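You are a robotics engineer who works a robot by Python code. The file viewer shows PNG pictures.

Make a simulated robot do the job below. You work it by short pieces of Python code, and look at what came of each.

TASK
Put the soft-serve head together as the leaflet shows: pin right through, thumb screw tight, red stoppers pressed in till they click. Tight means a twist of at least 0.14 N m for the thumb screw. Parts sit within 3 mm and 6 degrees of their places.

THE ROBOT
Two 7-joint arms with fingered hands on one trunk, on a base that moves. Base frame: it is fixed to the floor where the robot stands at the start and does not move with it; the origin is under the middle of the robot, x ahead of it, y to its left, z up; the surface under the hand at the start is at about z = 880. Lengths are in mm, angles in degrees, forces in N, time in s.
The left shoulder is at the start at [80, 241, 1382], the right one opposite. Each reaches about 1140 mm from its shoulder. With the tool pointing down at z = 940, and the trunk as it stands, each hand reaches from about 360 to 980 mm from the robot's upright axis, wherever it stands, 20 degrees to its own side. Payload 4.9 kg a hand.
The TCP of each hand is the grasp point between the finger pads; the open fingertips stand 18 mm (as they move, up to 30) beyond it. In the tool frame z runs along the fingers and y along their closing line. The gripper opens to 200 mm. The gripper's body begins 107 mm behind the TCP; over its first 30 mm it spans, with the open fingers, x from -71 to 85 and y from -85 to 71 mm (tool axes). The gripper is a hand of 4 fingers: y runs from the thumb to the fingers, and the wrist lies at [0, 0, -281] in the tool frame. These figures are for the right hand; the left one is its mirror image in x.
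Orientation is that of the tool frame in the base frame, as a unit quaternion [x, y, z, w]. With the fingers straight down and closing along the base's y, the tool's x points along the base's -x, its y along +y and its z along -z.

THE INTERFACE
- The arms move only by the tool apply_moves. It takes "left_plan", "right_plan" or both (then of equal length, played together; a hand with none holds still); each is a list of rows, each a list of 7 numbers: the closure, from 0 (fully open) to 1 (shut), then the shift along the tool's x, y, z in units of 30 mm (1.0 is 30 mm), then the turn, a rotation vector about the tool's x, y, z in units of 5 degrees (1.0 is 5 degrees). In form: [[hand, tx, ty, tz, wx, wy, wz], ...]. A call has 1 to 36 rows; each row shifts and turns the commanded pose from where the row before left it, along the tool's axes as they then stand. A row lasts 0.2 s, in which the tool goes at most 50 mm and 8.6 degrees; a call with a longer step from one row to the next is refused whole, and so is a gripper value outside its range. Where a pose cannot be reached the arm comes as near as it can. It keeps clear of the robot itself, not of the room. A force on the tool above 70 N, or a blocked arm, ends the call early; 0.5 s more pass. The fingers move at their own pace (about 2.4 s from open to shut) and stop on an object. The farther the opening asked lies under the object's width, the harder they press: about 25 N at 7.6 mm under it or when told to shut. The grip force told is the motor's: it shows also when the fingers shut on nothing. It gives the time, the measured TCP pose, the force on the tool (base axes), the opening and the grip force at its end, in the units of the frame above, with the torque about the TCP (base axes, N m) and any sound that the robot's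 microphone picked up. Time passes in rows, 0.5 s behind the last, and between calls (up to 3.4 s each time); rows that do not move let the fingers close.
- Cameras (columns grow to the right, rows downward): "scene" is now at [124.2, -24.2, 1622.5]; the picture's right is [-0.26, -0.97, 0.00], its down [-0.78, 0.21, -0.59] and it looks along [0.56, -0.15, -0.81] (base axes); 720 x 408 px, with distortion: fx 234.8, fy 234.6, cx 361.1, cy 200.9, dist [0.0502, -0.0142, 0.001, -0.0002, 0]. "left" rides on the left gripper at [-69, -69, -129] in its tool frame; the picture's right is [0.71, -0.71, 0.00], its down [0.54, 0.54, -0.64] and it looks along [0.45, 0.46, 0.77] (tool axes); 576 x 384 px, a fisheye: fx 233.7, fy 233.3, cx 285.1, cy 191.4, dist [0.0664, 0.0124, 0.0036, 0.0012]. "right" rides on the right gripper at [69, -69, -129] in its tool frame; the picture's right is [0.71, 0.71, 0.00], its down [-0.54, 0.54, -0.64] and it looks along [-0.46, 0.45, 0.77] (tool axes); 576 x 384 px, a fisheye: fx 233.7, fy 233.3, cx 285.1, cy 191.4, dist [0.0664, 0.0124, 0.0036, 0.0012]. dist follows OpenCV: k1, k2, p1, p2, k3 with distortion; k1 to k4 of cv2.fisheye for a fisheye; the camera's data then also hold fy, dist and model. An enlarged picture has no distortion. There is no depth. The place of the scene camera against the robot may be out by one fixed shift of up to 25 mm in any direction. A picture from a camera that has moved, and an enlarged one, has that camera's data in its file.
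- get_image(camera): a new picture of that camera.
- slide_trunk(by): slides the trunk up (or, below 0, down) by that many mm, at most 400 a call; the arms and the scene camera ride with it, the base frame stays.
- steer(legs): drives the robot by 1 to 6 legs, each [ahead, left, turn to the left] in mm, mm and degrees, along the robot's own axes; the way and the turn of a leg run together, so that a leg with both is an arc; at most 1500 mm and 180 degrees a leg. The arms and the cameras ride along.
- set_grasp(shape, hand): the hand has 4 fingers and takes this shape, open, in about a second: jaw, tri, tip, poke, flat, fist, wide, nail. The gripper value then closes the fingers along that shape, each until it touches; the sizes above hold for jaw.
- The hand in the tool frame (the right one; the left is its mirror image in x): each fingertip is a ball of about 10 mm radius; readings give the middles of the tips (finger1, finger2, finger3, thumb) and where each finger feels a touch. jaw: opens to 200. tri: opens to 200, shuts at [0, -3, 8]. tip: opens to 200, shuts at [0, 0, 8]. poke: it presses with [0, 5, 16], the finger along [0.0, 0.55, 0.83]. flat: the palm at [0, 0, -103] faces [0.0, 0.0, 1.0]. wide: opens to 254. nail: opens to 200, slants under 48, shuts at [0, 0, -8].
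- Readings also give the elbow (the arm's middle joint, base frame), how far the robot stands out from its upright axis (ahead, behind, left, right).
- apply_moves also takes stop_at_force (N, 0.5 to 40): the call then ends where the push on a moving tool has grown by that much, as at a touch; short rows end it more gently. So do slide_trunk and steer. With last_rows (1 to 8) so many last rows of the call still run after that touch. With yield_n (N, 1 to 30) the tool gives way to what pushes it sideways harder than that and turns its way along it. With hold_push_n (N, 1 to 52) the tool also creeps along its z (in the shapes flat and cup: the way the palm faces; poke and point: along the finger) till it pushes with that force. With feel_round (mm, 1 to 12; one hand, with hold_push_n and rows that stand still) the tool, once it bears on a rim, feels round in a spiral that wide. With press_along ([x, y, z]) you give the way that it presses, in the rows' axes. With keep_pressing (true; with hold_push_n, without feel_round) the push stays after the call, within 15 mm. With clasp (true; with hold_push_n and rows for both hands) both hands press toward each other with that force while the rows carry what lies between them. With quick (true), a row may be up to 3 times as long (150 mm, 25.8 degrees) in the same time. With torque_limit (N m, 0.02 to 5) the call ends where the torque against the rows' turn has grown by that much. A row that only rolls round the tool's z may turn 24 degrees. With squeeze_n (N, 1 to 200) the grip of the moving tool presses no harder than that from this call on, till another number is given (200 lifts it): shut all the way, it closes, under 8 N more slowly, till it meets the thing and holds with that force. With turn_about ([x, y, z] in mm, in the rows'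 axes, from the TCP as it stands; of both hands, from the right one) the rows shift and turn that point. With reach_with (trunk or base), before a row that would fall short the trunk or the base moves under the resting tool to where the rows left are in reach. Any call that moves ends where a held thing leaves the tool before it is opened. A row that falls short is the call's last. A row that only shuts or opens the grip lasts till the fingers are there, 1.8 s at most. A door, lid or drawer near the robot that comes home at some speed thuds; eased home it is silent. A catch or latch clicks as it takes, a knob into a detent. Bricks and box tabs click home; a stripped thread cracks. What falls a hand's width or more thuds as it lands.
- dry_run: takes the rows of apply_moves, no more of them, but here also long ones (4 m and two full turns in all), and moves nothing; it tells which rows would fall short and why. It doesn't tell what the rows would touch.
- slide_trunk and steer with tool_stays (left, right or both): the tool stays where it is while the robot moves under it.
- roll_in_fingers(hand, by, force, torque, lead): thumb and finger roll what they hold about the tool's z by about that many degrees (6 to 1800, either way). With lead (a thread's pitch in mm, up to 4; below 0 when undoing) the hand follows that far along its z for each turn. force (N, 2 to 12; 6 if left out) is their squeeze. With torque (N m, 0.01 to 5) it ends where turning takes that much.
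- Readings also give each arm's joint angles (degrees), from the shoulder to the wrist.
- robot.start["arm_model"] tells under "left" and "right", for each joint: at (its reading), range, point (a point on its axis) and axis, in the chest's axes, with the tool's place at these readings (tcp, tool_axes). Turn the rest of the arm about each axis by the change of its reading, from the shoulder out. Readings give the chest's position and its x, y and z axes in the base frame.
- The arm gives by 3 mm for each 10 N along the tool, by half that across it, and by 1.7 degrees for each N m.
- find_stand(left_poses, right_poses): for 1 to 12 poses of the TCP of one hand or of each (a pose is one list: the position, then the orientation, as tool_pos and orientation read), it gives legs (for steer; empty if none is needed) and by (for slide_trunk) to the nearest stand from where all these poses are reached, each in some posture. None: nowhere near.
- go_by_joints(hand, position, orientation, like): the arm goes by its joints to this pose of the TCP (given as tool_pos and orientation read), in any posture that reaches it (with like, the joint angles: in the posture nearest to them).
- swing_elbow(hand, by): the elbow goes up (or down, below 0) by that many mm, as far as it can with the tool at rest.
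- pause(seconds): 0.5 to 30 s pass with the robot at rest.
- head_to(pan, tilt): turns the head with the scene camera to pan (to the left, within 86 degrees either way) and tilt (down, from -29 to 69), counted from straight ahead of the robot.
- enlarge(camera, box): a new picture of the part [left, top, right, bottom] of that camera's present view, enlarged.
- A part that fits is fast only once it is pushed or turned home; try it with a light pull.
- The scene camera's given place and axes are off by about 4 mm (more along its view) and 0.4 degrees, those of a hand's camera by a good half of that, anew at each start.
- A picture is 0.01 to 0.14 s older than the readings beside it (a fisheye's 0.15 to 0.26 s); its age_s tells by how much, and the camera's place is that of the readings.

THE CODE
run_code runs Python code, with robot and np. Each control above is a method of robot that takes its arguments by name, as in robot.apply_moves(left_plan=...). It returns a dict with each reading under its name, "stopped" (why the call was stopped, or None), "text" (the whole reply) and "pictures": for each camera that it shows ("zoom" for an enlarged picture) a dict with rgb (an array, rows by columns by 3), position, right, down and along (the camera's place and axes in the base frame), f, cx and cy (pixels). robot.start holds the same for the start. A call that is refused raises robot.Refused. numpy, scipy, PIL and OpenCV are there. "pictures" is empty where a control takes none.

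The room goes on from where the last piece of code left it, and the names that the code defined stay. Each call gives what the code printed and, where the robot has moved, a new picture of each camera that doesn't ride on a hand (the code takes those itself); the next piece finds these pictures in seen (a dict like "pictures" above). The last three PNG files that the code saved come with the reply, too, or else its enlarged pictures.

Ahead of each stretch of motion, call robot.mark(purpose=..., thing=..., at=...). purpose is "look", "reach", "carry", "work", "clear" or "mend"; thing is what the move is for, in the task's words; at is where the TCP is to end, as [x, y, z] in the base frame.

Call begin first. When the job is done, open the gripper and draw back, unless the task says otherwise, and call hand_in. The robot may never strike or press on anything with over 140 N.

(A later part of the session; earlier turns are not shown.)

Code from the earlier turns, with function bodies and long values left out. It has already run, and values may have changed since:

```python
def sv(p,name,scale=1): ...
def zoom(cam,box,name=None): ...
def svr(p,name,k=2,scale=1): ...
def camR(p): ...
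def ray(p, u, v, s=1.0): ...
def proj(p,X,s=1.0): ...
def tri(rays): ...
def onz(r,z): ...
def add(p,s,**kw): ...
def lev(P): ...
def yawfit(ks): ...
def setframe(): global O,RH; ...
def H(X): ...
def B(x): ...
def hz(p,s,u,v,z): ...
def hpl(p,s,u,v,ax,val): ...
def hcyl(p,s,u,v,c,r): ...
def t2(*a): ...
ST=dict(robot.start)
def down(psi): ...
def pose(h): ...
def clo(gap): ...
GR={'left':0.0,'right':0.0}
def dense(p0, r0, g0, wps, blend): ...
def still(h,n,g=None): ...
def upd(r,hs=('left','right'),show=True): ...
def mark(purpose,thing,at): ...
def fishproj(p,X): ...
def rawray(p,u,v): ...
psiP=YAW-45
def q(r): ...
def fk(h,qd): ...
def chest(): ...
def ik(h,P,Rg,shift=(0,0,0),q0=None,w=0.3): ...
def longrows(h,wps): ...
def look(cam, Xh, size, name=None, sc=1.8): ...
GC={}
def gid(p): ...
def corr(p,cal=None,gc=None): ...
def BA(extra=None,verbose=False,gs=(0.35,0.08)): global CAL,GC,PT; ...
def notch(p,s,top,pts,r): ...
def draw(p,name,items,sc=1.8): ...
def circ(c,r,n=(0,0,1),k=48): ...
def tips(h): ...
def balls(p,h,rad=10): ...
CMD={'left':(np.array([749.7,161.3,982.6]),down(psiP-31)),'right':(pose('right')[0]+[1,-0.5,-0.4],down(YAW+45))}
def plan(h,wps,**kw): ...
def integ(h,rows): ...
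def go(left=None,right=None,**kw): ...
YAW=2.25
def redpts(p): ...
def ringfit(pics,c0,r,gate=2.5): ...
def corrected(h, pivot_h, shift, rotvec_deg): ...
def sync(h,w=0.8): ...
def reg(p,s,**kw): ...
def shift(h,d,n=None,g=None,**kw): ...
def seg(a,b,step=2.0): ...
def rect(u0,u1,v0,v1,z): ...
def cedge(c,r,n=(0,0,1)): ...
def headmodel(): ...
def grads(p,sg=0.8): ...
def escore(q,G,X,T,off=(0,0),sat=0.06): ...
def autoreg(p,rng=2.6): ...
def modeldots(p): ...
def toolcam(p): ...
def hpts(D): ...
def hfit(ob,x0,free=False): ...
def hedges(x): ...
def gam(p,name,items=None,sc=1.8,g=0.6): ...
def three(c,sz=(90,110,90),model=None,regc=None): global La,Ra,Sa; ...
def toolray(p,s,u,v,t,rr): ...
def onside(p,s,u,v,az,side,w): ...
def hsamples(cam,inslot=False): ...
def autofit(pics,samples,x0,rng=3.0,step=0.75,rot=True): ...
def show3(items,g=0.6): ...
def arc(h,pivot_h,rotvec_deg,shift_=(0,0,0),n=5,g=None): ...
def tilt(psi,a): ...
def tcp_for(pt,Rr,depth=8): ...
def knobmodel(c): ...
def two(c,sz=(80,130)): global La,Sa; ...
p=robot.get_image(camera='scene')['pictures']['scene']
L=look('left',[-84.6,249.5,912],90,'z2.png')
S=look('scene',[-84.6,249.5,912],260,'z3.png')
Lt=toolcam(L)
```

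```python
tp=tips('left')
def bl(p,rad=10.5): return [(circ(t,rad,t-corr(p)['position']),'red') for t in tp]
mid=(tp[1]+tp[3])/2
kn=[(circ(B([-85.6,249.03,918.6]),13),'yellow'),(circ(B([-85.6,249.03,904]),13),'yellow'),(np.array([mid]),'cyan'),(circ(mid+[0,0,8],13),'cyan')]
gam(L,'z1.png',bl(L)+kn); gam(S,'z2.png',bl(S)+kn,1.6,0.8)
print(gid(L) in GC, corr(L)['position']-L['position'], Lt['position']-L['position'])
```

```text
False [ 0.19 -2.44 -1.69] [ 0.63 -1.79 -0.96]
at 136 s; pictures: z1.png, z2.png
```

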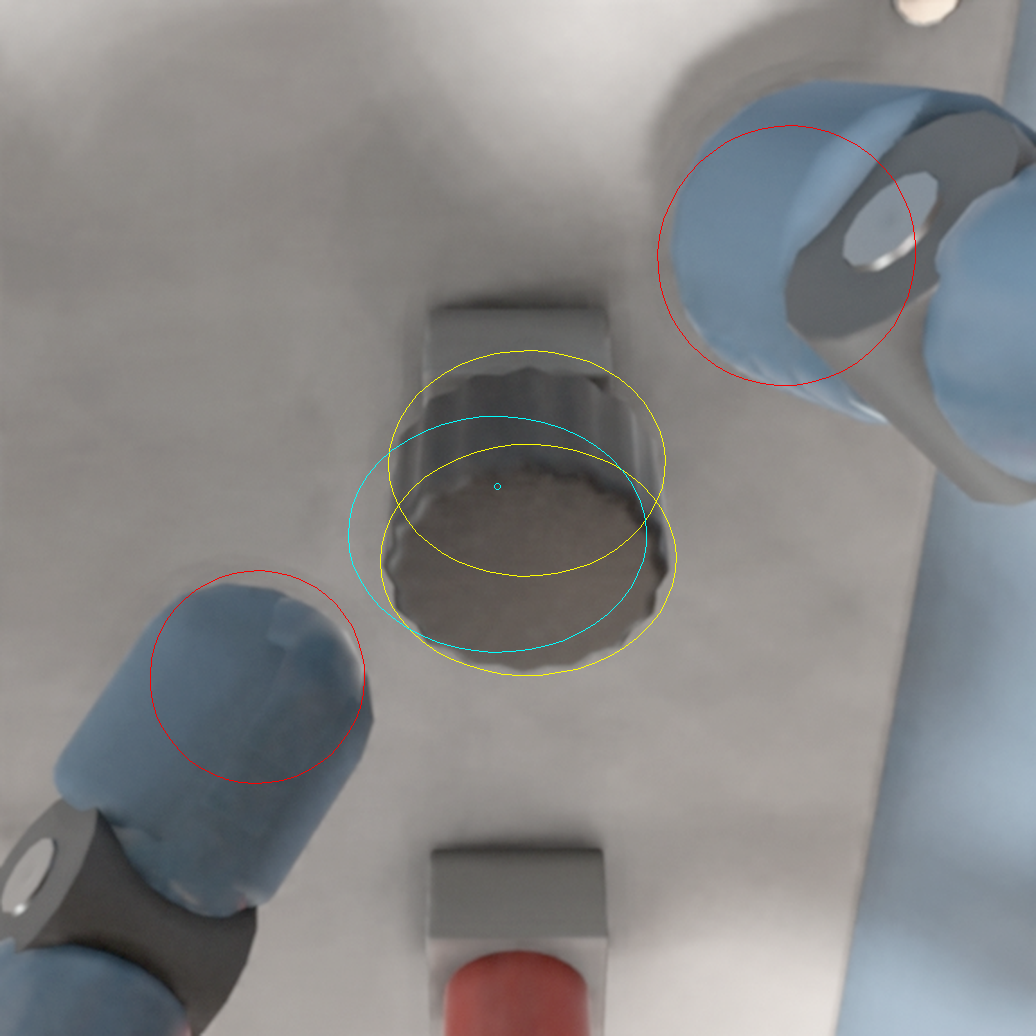

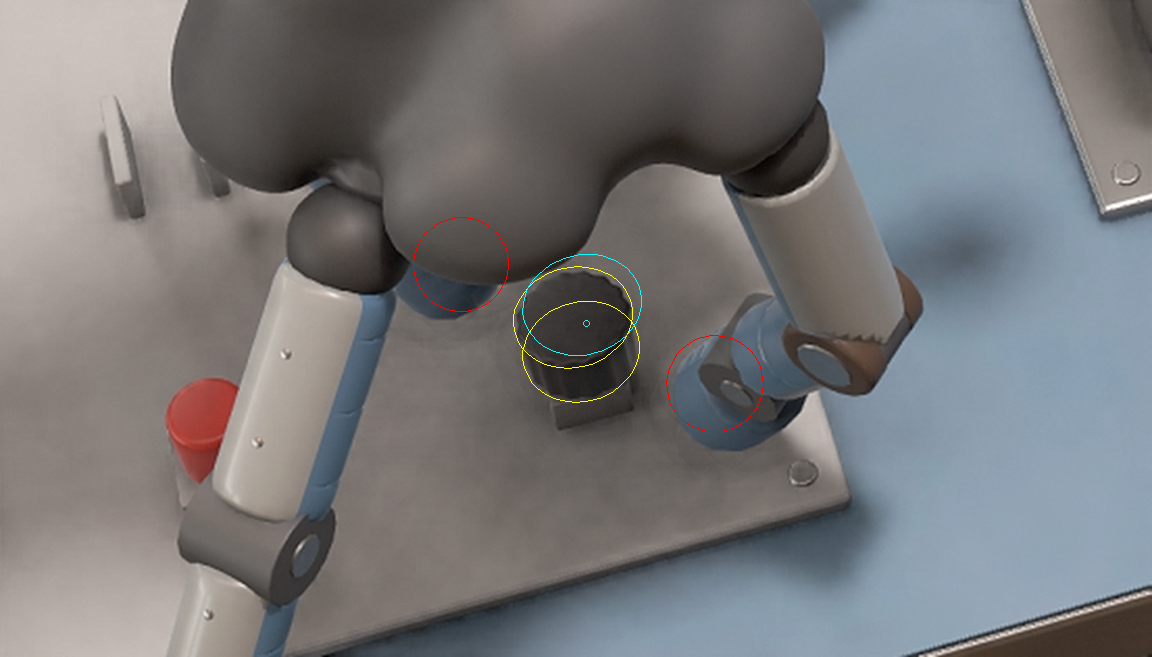

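```python
L=look('left',[-85.6,249.5,910],50); S=look('scene',[-85.6,249.5,910],90)
gam(L,'z1.png',[],1.8,0.45); gam(S,'z2.png',[],1.6,0.5)
```

```text
at 136 s; pictures: z1.png, z2.png
```

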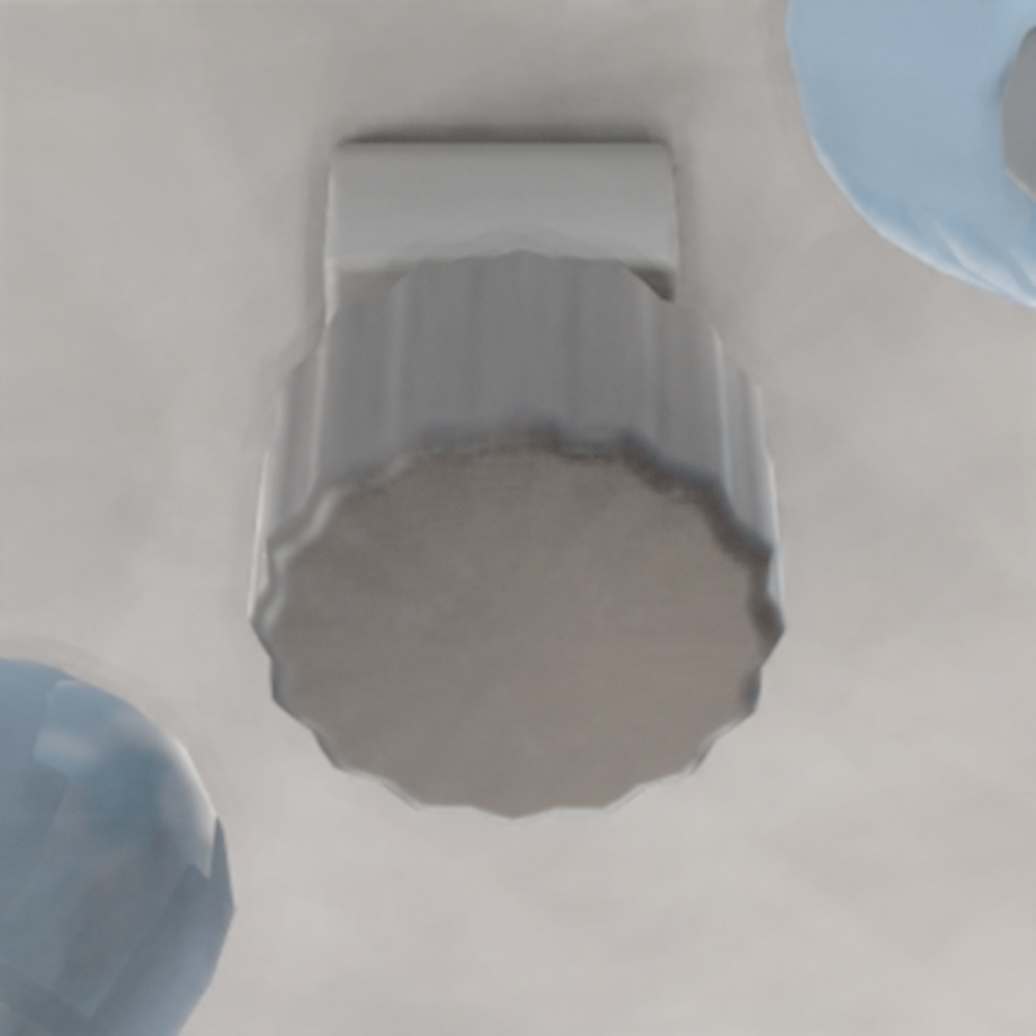

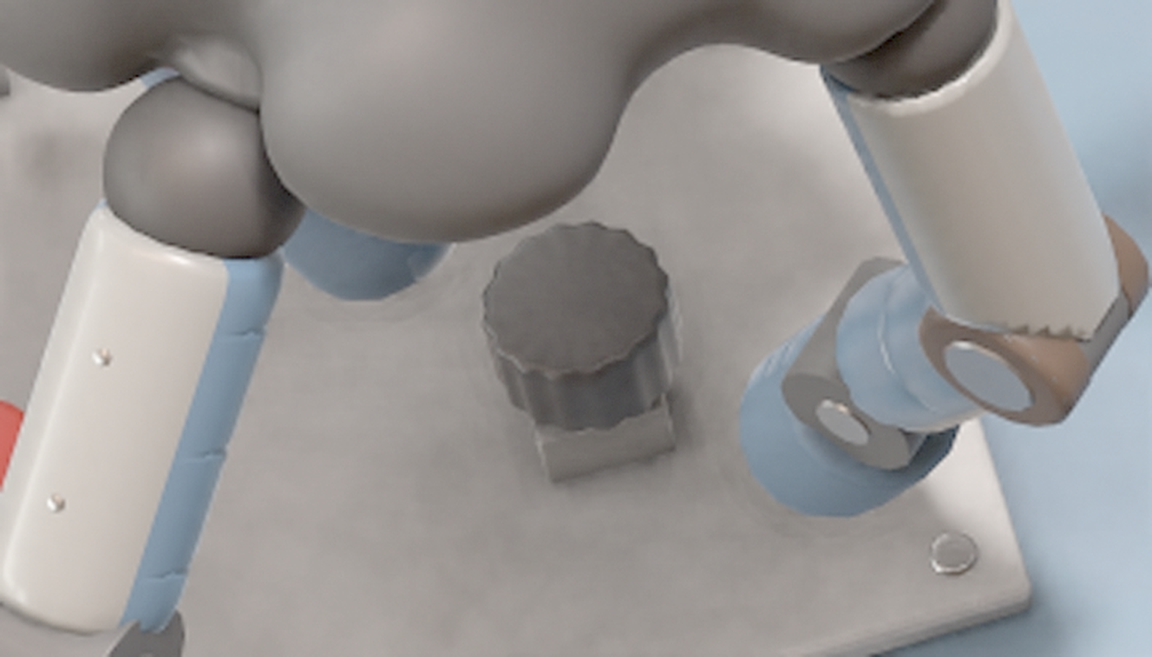

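```python
for z in (917.5,919):
    P=[hz(L,1.8,*a,z) for a in [(252,622),(785,628),(514,817),(523,418)]]
    print(z,P,np.mean(P,0),np.linalg.norm(P[0]-P[1]),np.linalg.norm(P[2]-P[3]))
    P=[hz(S,1.6,*a,z) for a in [(483,308),(671,288),(592,222),(560,376)]]
    print(z,P,np.mean(P,0),np.linalg.norm(P[0]-P[1]),np.linalg.norm(P[2]-P[3]))
print(t2((L,1.8,518,624),(S,1.6,577,298)))
print(hz(L,1.8,330,143,886.5),hz(L,1.8,672,143,886.5))
for z in (895,897,899): print(hz(L,1.8,325,265,z),hz(L,1.8,679,265,z))
print(hpl(L,1.8,522,250,1,237.5))
```

```text
917.5 [array([-72.79, 249.98, 917.5 ]), array([-98.2 , 250.37, 917.5 ]), array([-85.32, 262.48, 917.5 ]), array([-85.63, 238.12, 917.5 ])] [-85.49 250.24 917.5 ] 25.410951560319774 24.357096601023294
917.5 [array([-83.06, 260.99, 917.5 ]), array([-87.65, 236.36, 917.5 ]), array([-74.27, 244.16, 917.5 ]), array([-96.47, 253.45, 917.5 ])] [-85.36 248.74 917.5 ] 25.054724586170995 24.062955275177984
919 [array([-72.92, 248.78, 919.  ]), array([-98.04, 249.17, 919.  ]), array([-85.31, 261.13, 919.  ]), array([-85.61, 237.06, 919.  ])] [-85.47 249.03 919.  ] 25.114112116487572 24.072567822506173
919 [array([-84.01, 260.98, 919.  ]), array([-88.59, 236.4 , 919.  ]), array([-75.24, 244.18, 919.  ]), array([-97.39, 253.46, 919.  ])] [-86.31 248.75 919.  ] 25.00107911781088 24.01143331566001
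(array([-85.7 , 248.89, 918.61]), [0.36, 0.36])
[-75.66 242.27 886.5 ] [-93.81 242.28 886.5 ]
[-75.64 244.43 895.  ] [-93.9  244.44 895.  ]
[-75.75 243.14 897.  ] [-93.77 243.15 897.  ]
[-75.86 241.85 899.  ] [-93.64 241.86 899.  ]
[-85.68 237.5  904.42]
at 136 s; pictures: none, as the robot has not moved
```

```python
PR=B([-30,-390,1150])
rr=plan('right',[(CMD['right'][0]+RH@np.array([0,-55,4.]),None,1.0),(B([-42,-280,1090]),down(YAW-15),0.8),(PR,down(YAW+45),0.0)],blend=40)
print(len(rr)); print(robot.dry_run(right_plan=rr)['text'][:300])
ll=shift('left',[-1.5,2.7,0],n=2,g=clo(40))
ll+=[[clo(g),0,0,0,0,0,0] for g in (33,28,24,21,19,19)]
mark('clear','pin',PR)
r=go(right=rr)
mark('reach','thumb screw',CMD['left'][0]+RH@np.array([-1.5,2.7,0]))
r=go(left=ll)
print(ST['left_fingertips'])
L=look('left',[-85.6,249.5,910],70); S=look('scene',[-85.6,249.5,910],110)
gam(L,'z1.png',[],1.8,0.5); gam(S,'z2.png',[],1.6,0.6)
```

```text
18
every row is in reach
right fingertips at the last pose, as now bent (base frame): [[565.0, -728.0, 1145.0], [641.0, -639.0, 1144.0], [731.0, -549.0, 1151.0], [649.0, -648.0, 1144.0]]
t 139.8 stopped: None
right H [ -30.95 -386.32 1150.  ] ypr [47.29 -0.1  -0.05] F [0.2, 0.2, 0.2] T [0.0, -0.01, 0.02] gap 198.9 grip 0.0
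  | right joints allow a turn about the tool's z of: [300.0, -40.0]
  cmd [ -30. -390. 1150.] read-cmd [-0.95  3.68  0.  ]
t 142.3 stopped: None
left H [-86.7  247.66 917.7 ] ypr [-42.82   0.08   0.21] F [0.4, 0.2, -0.4] T [0.03, -0.02, 0.04] gap 32.7 grip 25.2
  | left_mean force: [-0.07, -0.15, 0.39]
  | left_touch: [-, [-0.1, 12.3, 3.7], -, [0.2, -12.7, 5.0]]
  | right_mean force: [-0.16, 0.1, -0.06]
  | left joints allow a turn about the tool's z of: [120.0, -240.0]
  cmd [-85.58 252.17 918.5 ] read-cmd [-1.11 -4.51 -0.8 ]
[[-124.9, 0.0, 2.0], [0.2, 17.3, 4.0], [127.0, -0.1, 1.8], [0.0, -19.0, 4.6]]
at 142 s; pictures: scene, z1.png, z2.png
```

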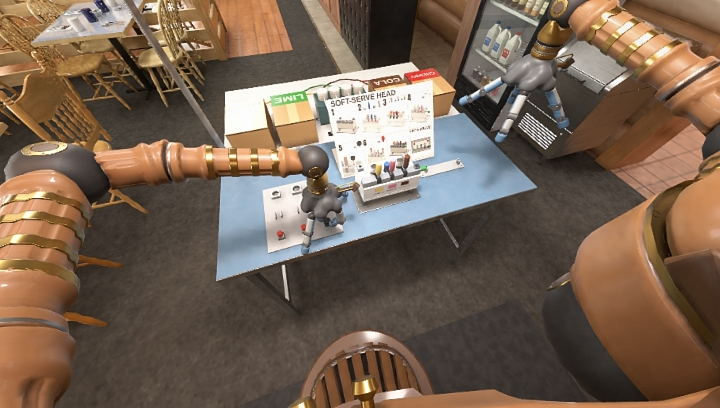

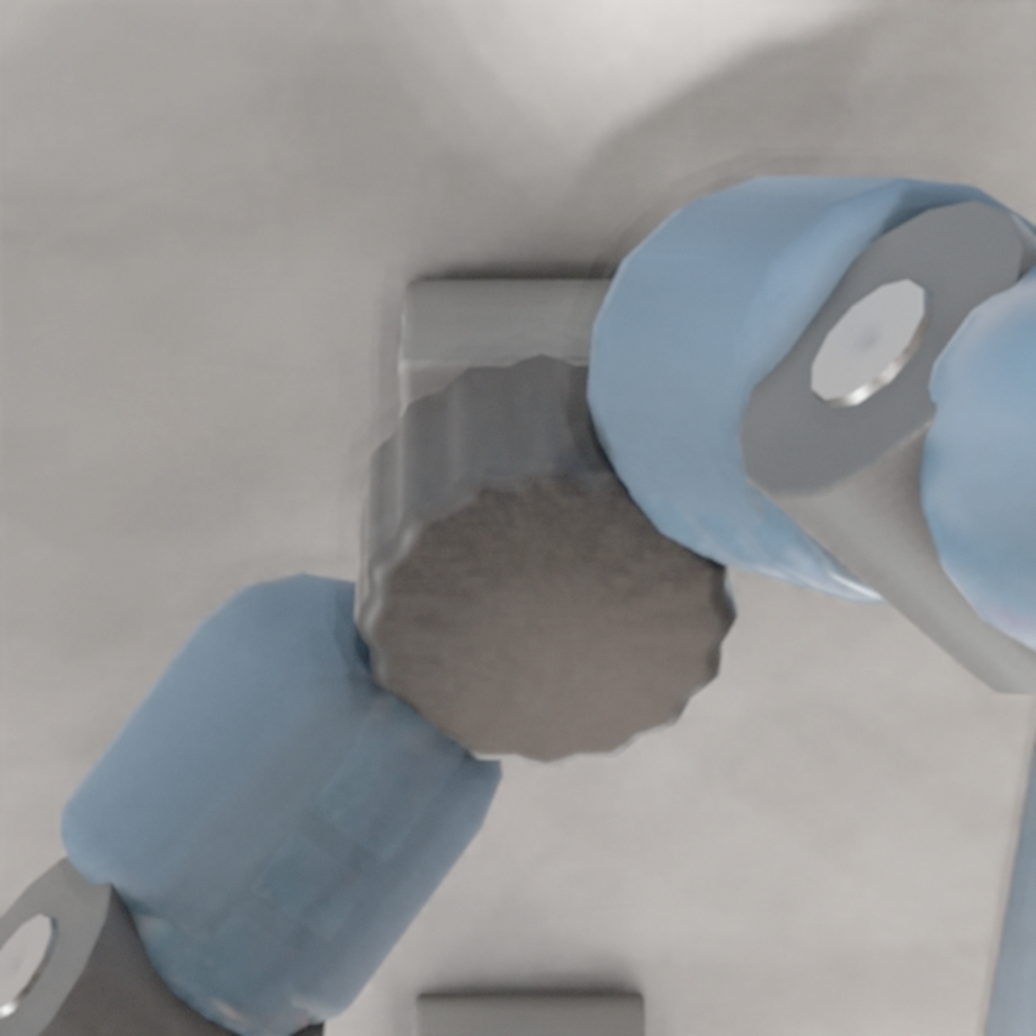

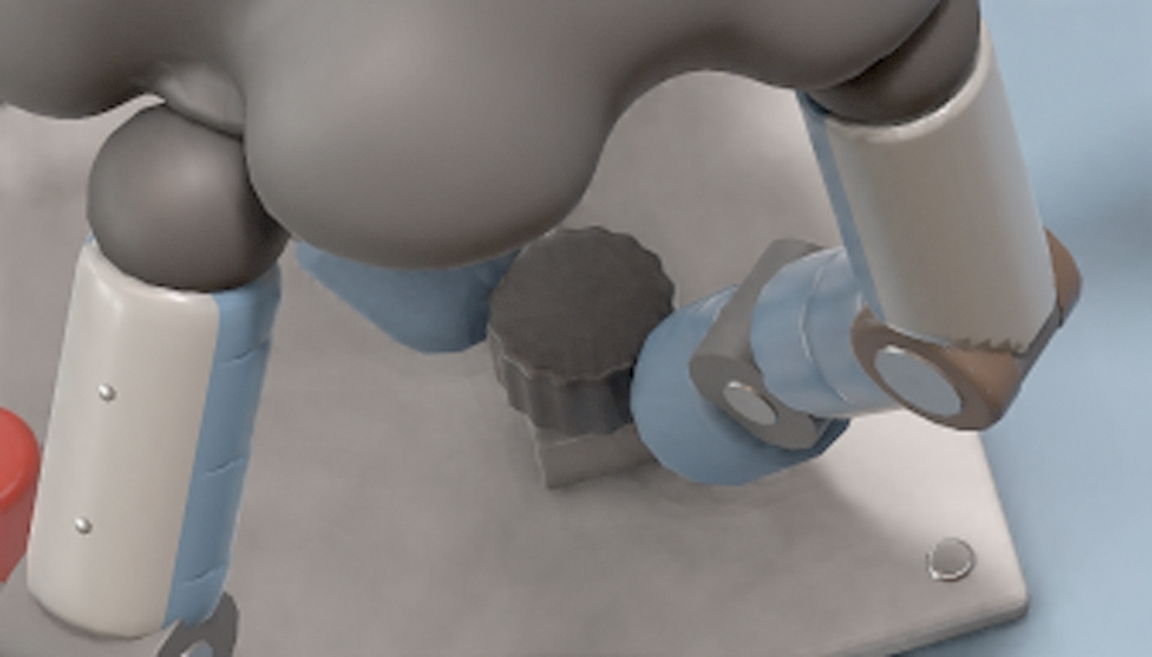

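```python
print(t2((L,1.8,546,612),(S,1.6,582,304)), H(pose('left')[0]))
Lt=toolcam(L); t,rq=L['tool']
for zt in (-2,-1,0):
    z=t[2]-zt
    P=[rq.inv().apply(onz(ray(Lt,*a,1.8),z)-t) for a in [(355,610),(736,614),(546,762)]]
    print(zt,P,(P[0]+P[1])/2,np.linalg.norm(P[0]-P[1]))
psiS=psiP-8
sb=np.array(PT['sb']); print(sb)
c0=H(CMD['left'][0])
ll=plan('left',[(B(c0+[0,0,45]),None,None),(B([-100,190,1128]),None,None),(B([-100,-50,1128]),down(psiS),None),(B([sb[0]-1,sb[1]+1,1122]),down(psiS),None)],blend=60)
print(len(ll)); print(robot.dry_run(left_plan=ll)['text'][:300])
```

```text
(array([-87.63, 248.11, 921.12]), [0.16, 0.16]) [-86.7  247.66 917.7 ]
-2 [array([-7.51, 10.59, -1.97]), array([10.69, -7.17, -2.01]), array([11.12, 11.21, -1.94])] [ 1.59  1.71 -1.99] 25.428659241310434
-1 [array([-7.02, 11.22, -0.97]), array([11.32, -6.68, -1.01]), array([11.75, 11.84, -0.94])] [ 2.15  2.27 -0.99] 25.62945207574772
0 [array([-6.54, 11.85,  0.03]), array([11.95, -6.19, -0.01]), array([12.39, 12.47,  0.06])] [2.7  2.83 0.01] 25.830244910184895
[ 621.58 -347.96 1035.68]
31
left hand would fall short: row 16, 17, 18, 19, 20, 21, 22, 23, 24, 25, 26, 27, 28, 29, 30, 31 (row 16: the arm is stretched; short by 45.0 mm and 0.0 degrees; no clear posture reaches the last pose from here; with reach_with the robot looks for a place from which the rows are in reach)
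left fingert
at 142 s; pictures: scene
```

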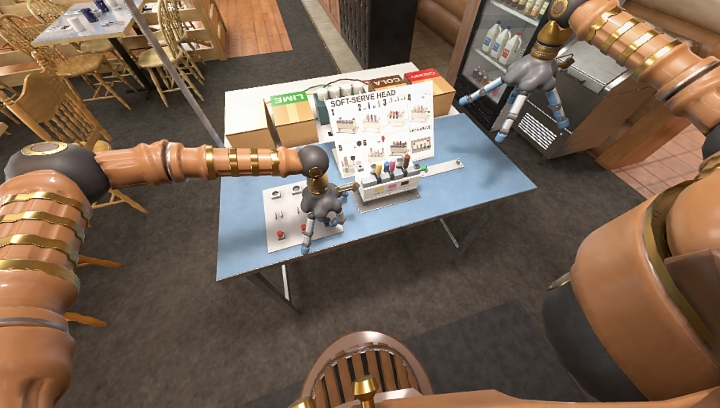

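```python
sb=H(PT['sb']); print(sb)
E=B([sb[0],sb[1]-1,1084])
ll=plan('left',[(B(c0+[0,0,60]),None,None),(B([-100,200,1126]),None,None),(B([-95,-50,1126]),down(psiS),None),(B([sb[0]-4,sb[1]-2,1122]),down(psiS),None),(E,down(psiS),None)],blend=45)
print(len(ll)); d=robot.dry_run(left_plan=ll)['text']; print(d[:200])
assert d.startswith('every row')
# keep the first 25 mm straight up
p,rq=CMD['left']; 
for i in range(1,len(ll)+1): print(np.round(H(integ('left',ll[:i])[0])),end=' ')
```

```text
[ -40.94  -92.56 1035.68]
16
every row is in reach
left fingertips at the last pose, as now bent (base frame): [[699.0, -449.0, 1081.0], [634.0, -341.0, 1079.0], [540.0, -254.0, 1081.0], [605.0, -364.0, 1078.0]]
[-86. 252. 927.] [-86. 252. 947.] [-87. 248. 978.] [ -89.  238. 1018.] [ -93.  224. 1059.] [ -97.  208. 1098.] [ -99.  175. 1124.] [ -99.  132. 1126.] [ -98.   89. 1126.] [ -97.   47. 1126.] [ -96.    4. 1126.] [ -92.  -39. 1126.] [ -69.  -73. 1124.] [ -48.  -90. 1111.] [ -42.  -94. 1093.] [ -41.  -94. 1084.]
at 142 s; pictures: scene
```

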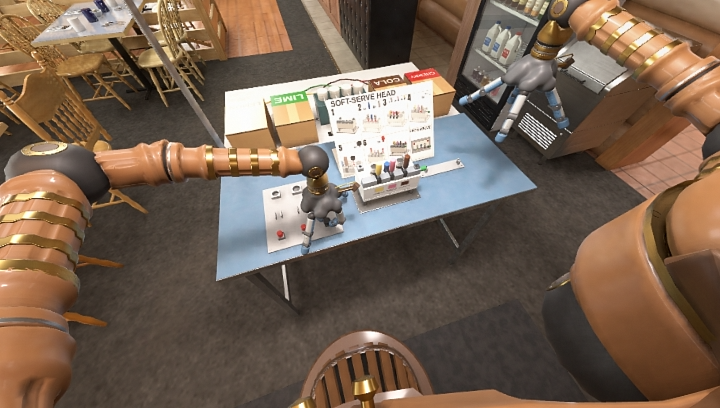

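```python
mark('carry','thumb screw',E)
r=go(left=ll)
print(ST['left_fingertips'])
three([sb[0],sb[1],1055],(100,130,110))
```

```text
t 146.0 stopped: None
left H [ -39.76  -96.15 1083.  ] ypr [-50.57   0.04   0.36] F [-1.1, 0.0, -0.3] T [0.01, -0.01, 0.03] gap 32.7 grip 24.7
  | left_touch: [-, [0.6, 12.1, 4.3], -, [-0.1, -13.6, 5.1]]
  | left joints allow a turn about the tool's z of: [100.0, -240.0]
  cmd [ -40.94  -93.56 1084.  ] read-cmd [ 1.18 -2.59 -1.  ]
[[-116.0, 0.1, 7.2], [0.2, 17.3, 4.0], [127.0, -0.1, 1.8], [0.0, -19.0, 4.6]]
[array([ 0.25, -0.25]), array([ 0.2 , -0.05]), array([0.85, 1.85])] [True, True, True]
at 146 s; pictures: scene, z1.png, z2.png, z3.png
```

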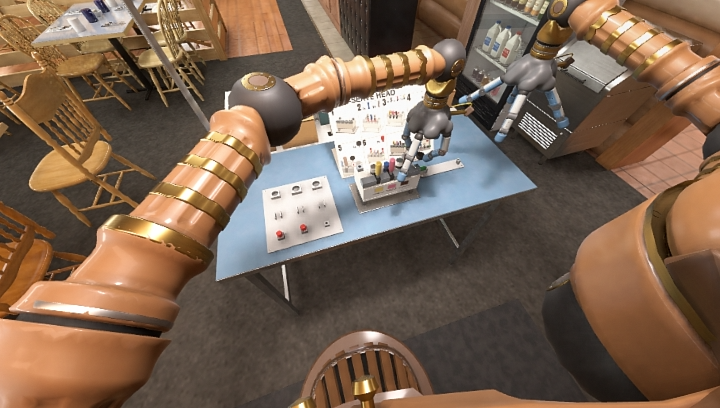

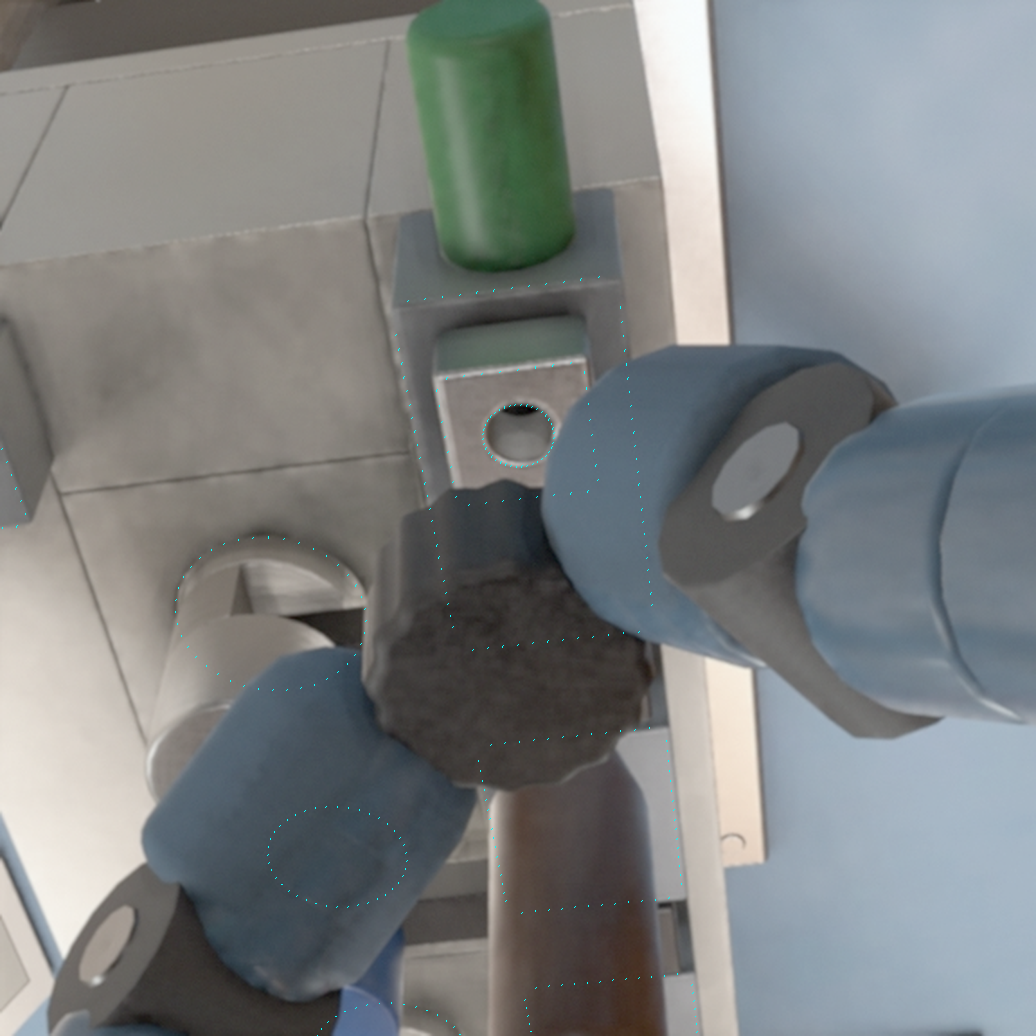

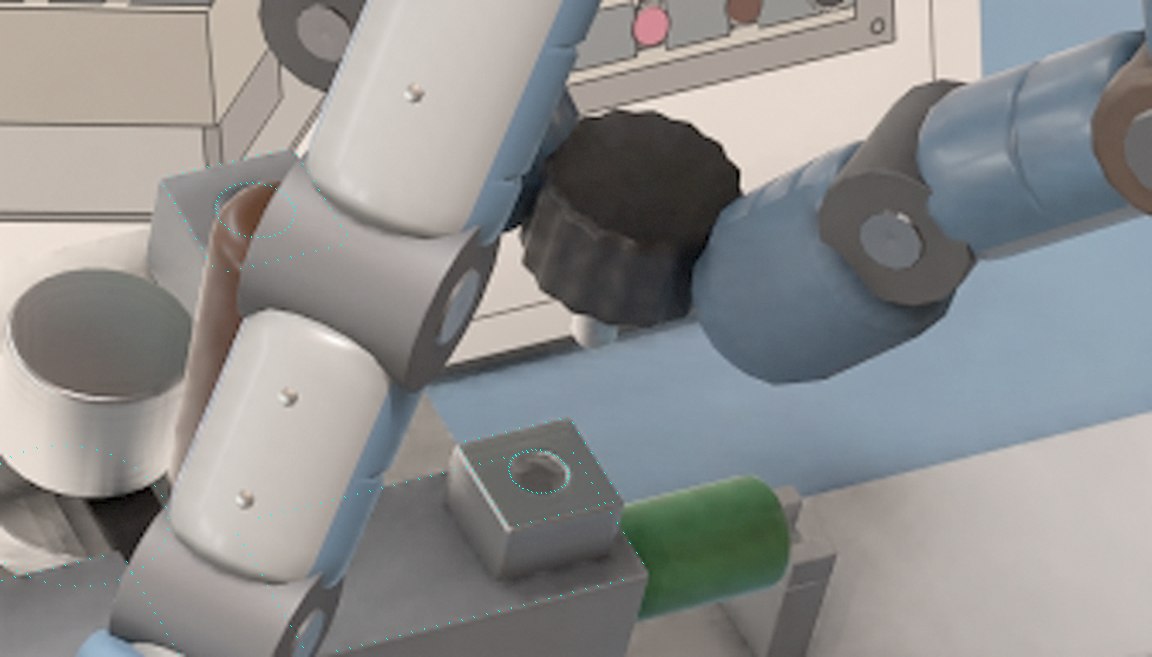

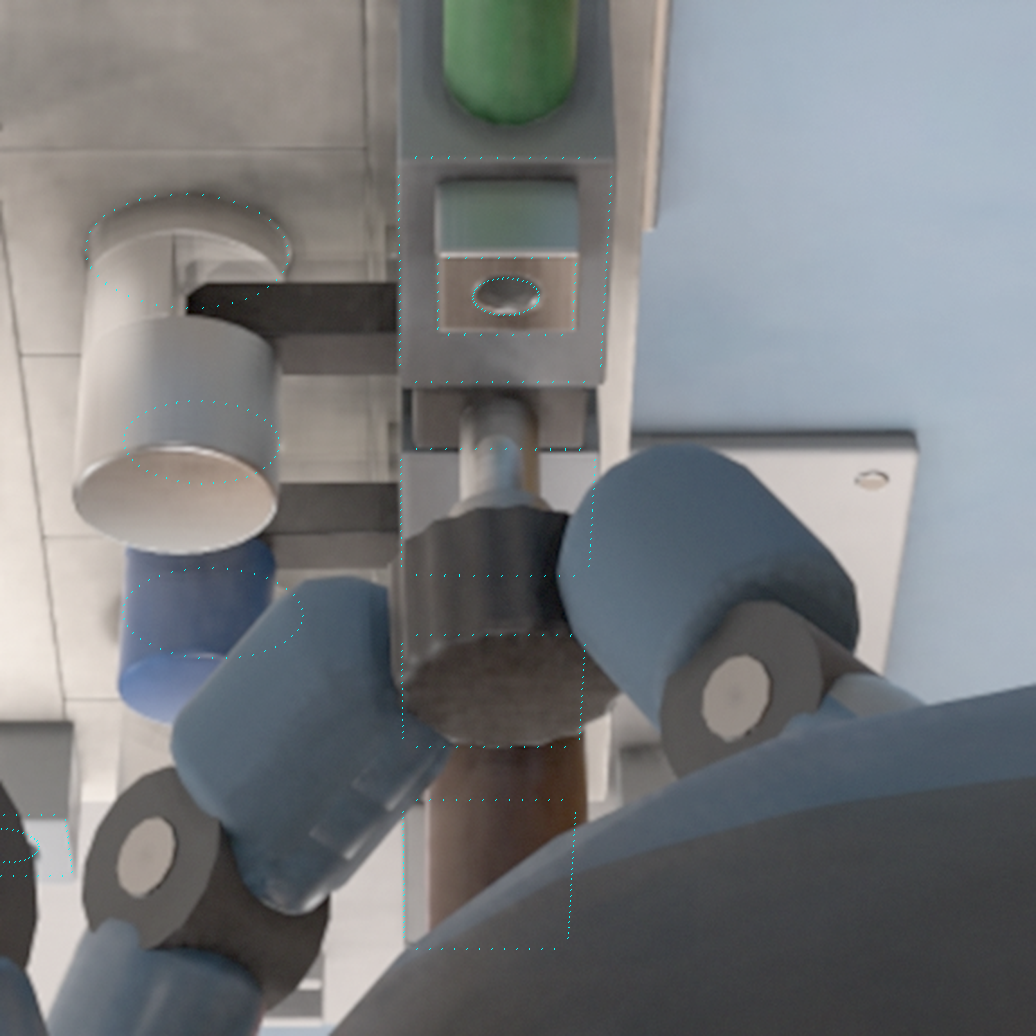

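```python
La=look('left',[sb[0],sb[1],1075],60); Sa=look('scene',[sb[0],sb[1],1065],110); Ra=look('right',[sb[0],sb[1],1065],75)
gam(La,'z1.png',[],1.8,0.5); gam(Sa,'z2.png',[],1.6,0.6); gam(Ra,'z3.png',[],1.8,0.7)
print([gid(p) in GC for p in (La,Sa,Ra)])
```

```text
[True, True, True]
at 146 s; pictures: z1.png, z2.png, z3.png
```

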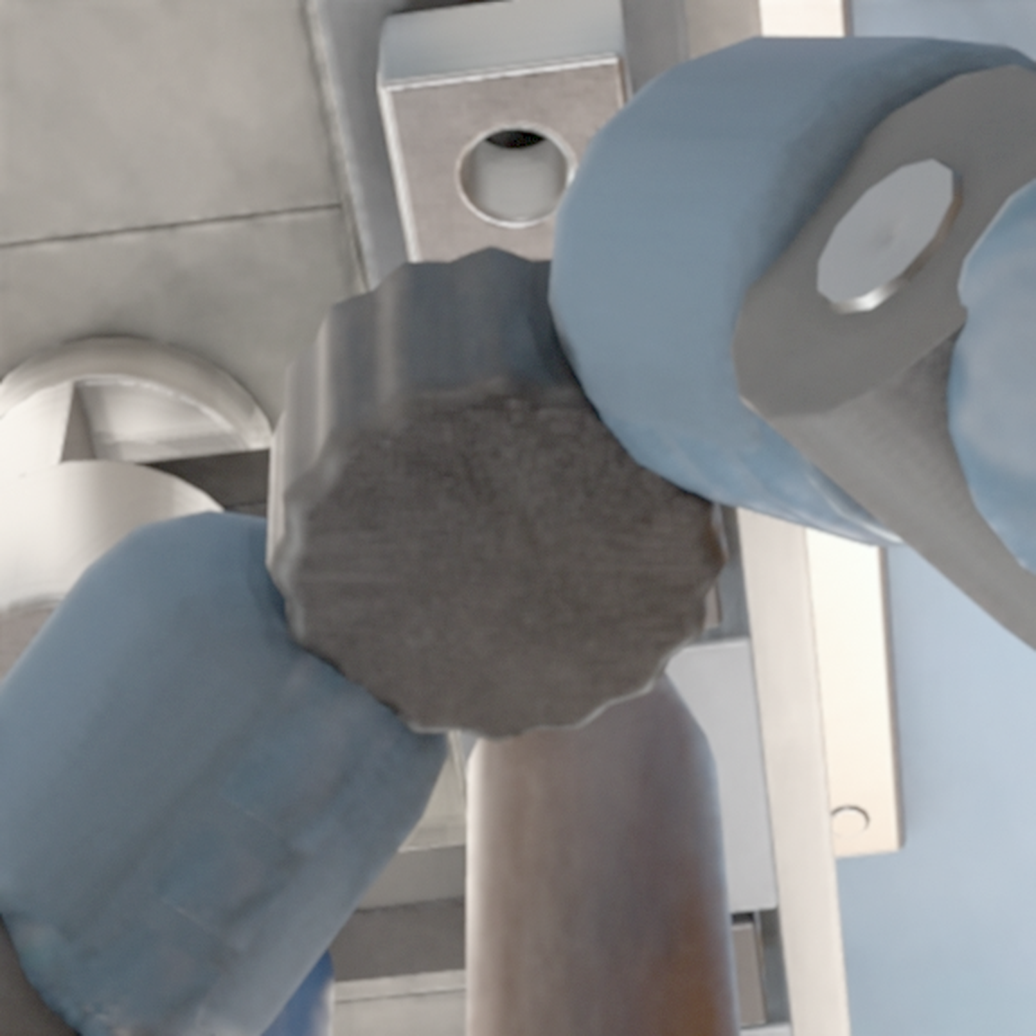

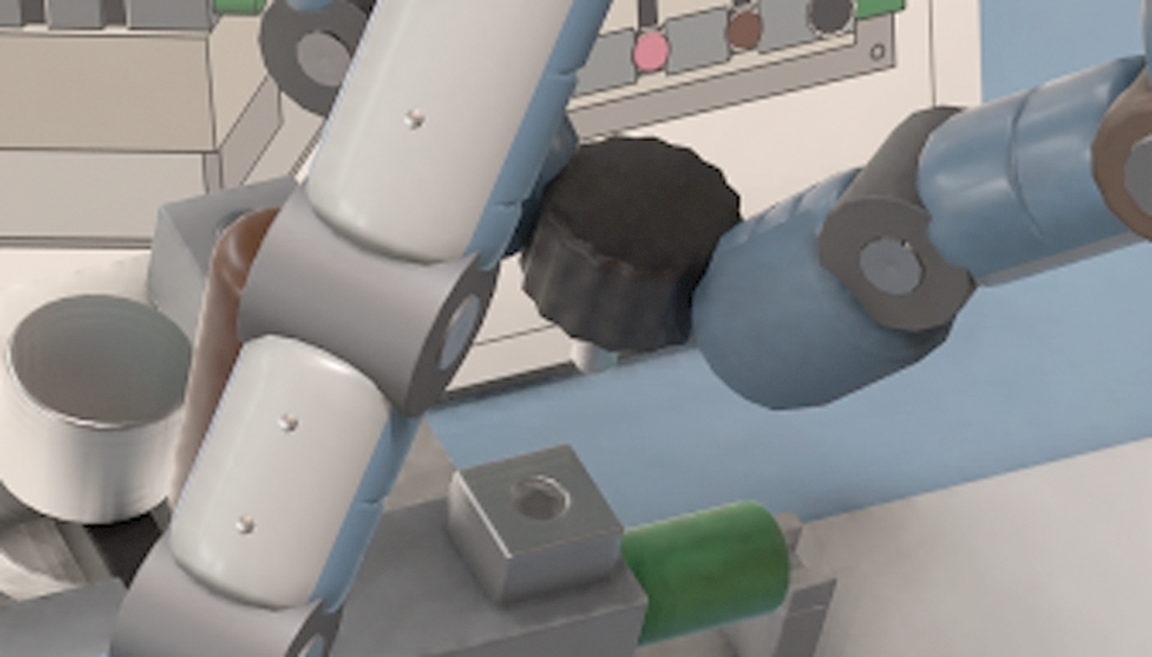

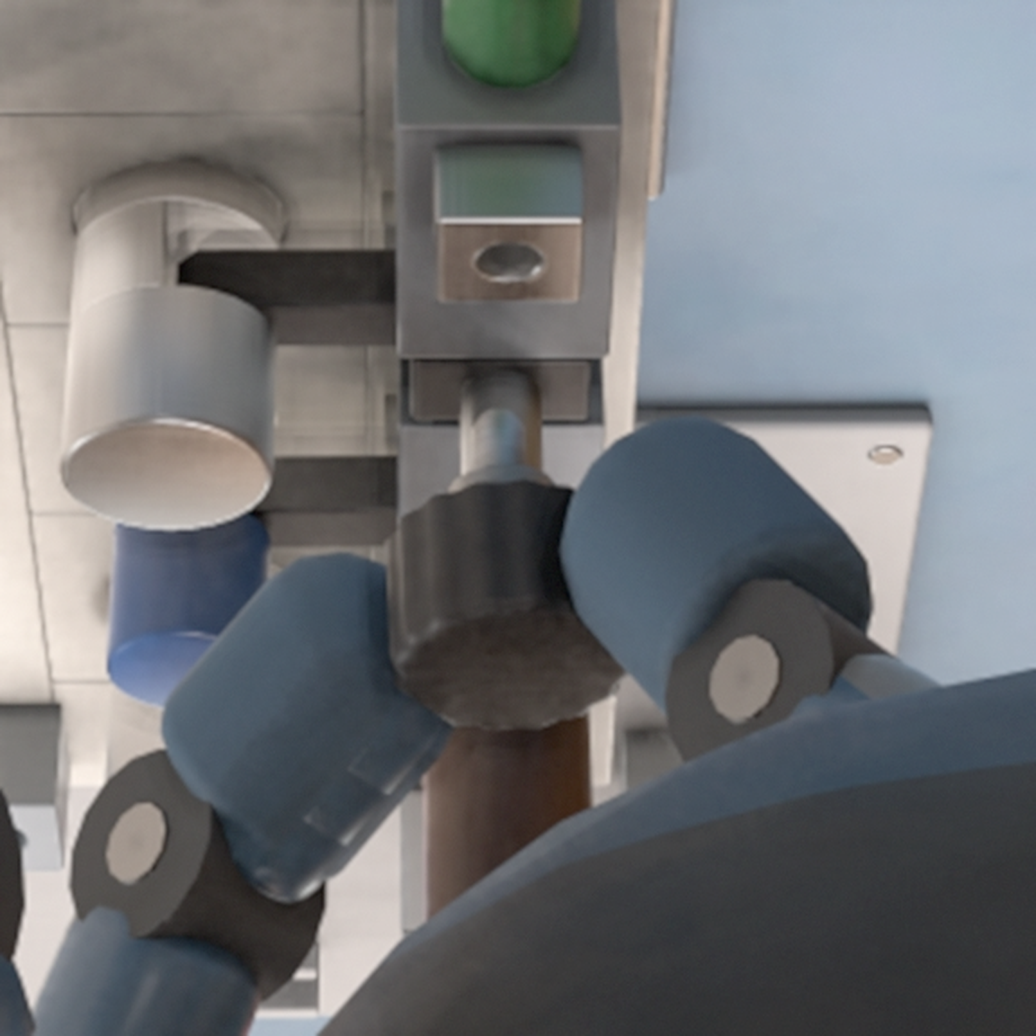

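```python
top,e=t2((La,1.8,497,556),(Sa,1.6,643,203),(Ra,1.8,508,664)); print(top,e)
tip,e=t2((Sa,1.6,593,359),(Ra,1.8,498,421)); print(tip,e)
hole,e=t2((La,1.8,516,176),(Sa,1.6,541,497),(Ra,1.8,509,262)); print(hole,e)
def scr(top,ax,Ls=28):
    ax=np.array(ax,float); ax/=np.linalg.norm(ax); a=RH@ax; T=B(top)
    return [(circ(T-a*0.8,12.5,a),'yellow'),(circ(T-a*14,12.5,a),'yellow'),(circ(T-a*Ls,2.5,a),'red'),(circ(T-a*18,5.5,a),'cyan')]
ax=top-tip; print(np.linalg.norm(ax),np.degrees(ax[:2]/ax[2]))
m=scr(top,ax,np.linalg.norm(ax))
gam(La,'z1.png',m,1.8,0.5); gam(Sa,'z2.png',m,1.6,0.6); gam(Ra,'z3.png',m,1.8,0.7)
```

```text
[ -40.1   -97.68 1085.03] [0.5, 0.4, 0.1]
[ -39.18  -96.78 1057.58] [0.29, 0.29]
[ -41.05  -92.82 1035.62] [0.15, 0.15, 0.14]
27.480617566000078 [-1.9  -1.88]
at 146 s; pictures: z1.png, z2.png, z3.png
```

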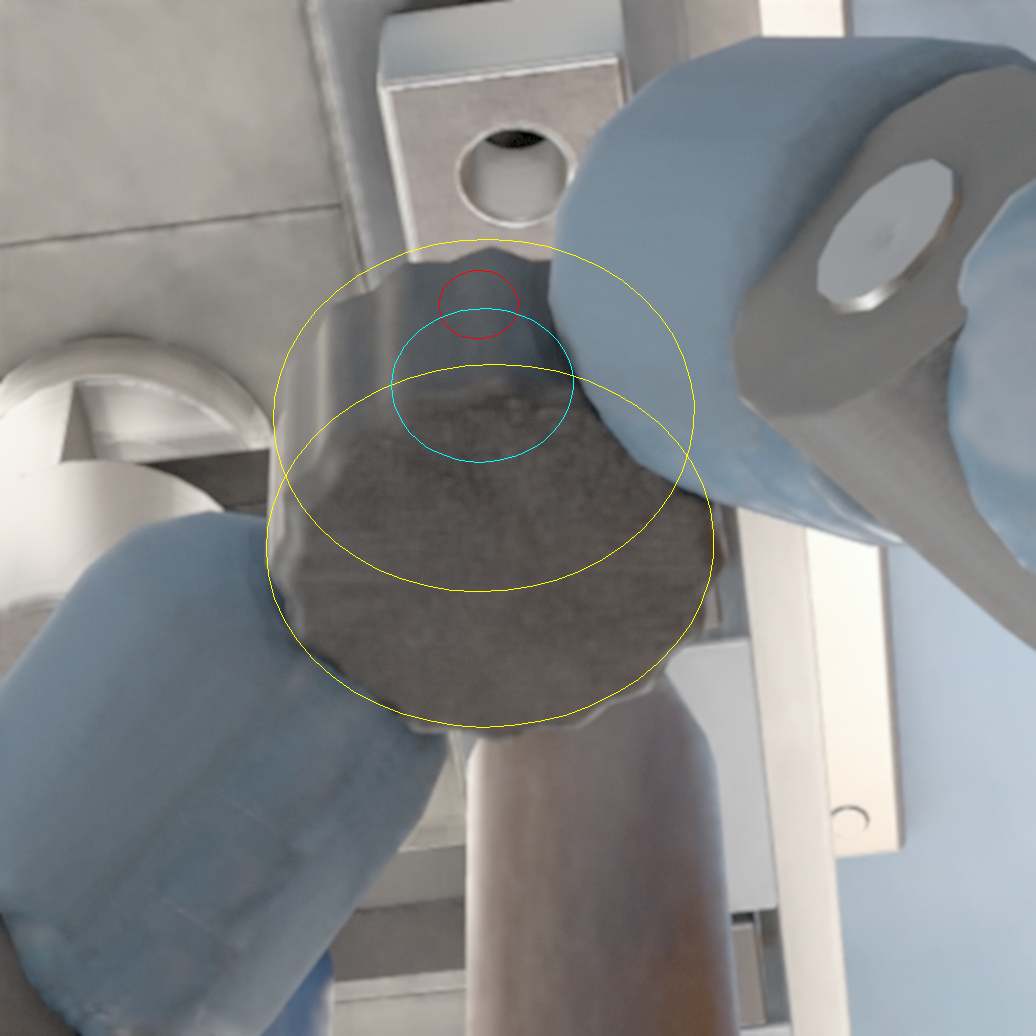

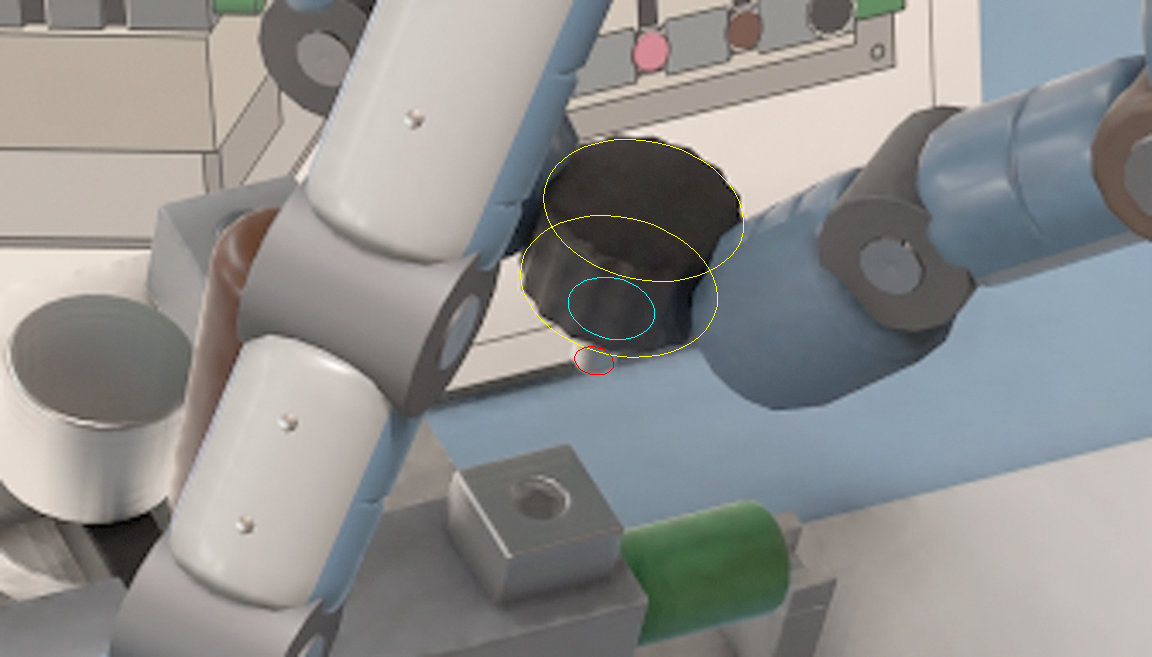

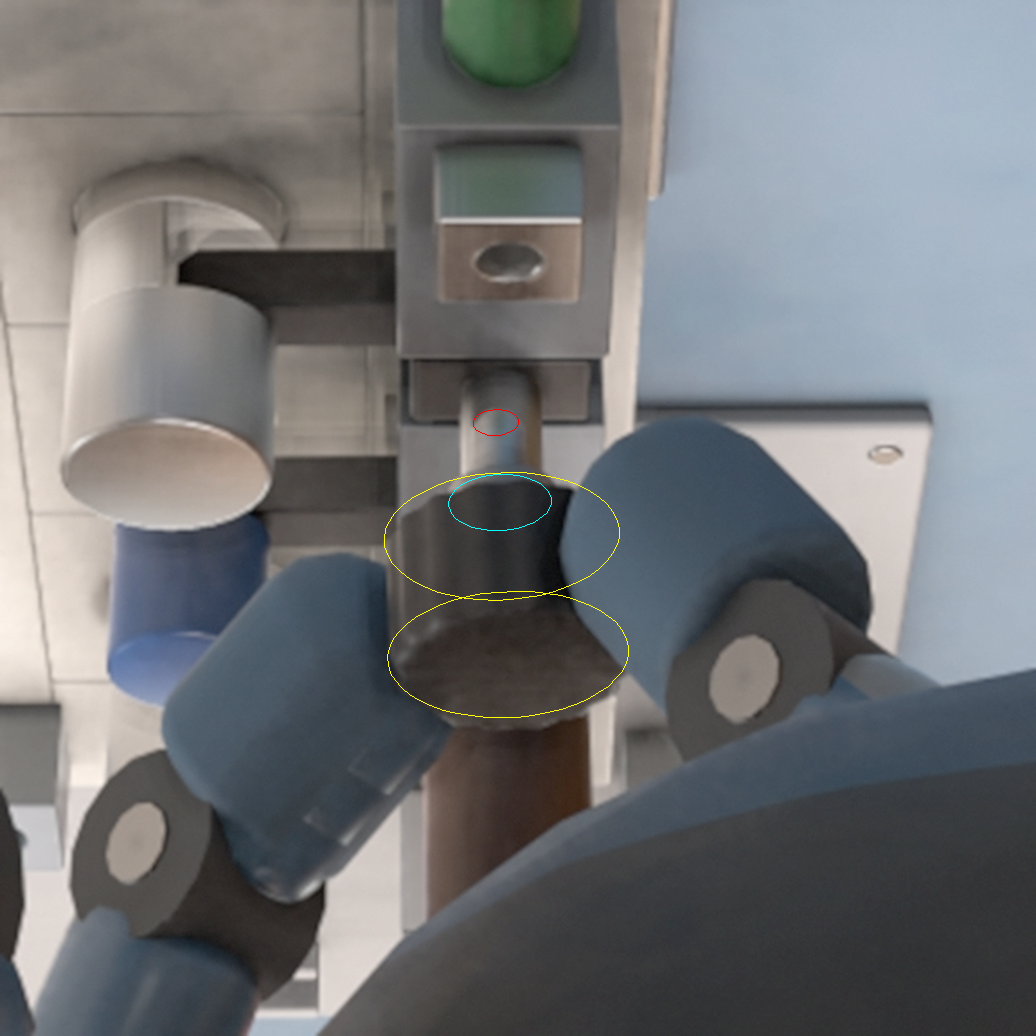

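```python
d=np.array([-1.5,4.2,-19.0])
mark('carry','thumb screw',pose('left')[0]+RH@d)
r=go(left=shift('left',d,n=4))
three([sb[0],sb[1],1046],(70,110,75))
gam(Sa,'z2.png',modeldots(Sa),1.6,0.7)
```

```text
t 147.2 stopped: None
left H [ -42.44  -92.94 1063.5 ] ypr [-50.57   0.04   0.36] F [-0.1, 0.2, 0.1] T [-0.02, 0.02, -0.02] gap 32.7 grip 25.4
  | left_touch: [-, [0.6, 11.9, 4.3], -, [0.3, -13.3, 5.3]]
  | left joints allow a turn about the tool's z of: [100.0, -240.0]
  cmd [ -42.44  -89.36 1065.  ] read-cmd [ 0.   -3.58 -1.5 ]
[array([2.35, 0.8 ]), array([-0.1,  0. ]), array([0.85, 2.05])] [True, True, True]
at 147 s; pictures: scene, z1.png, z3.png, z2.png
```

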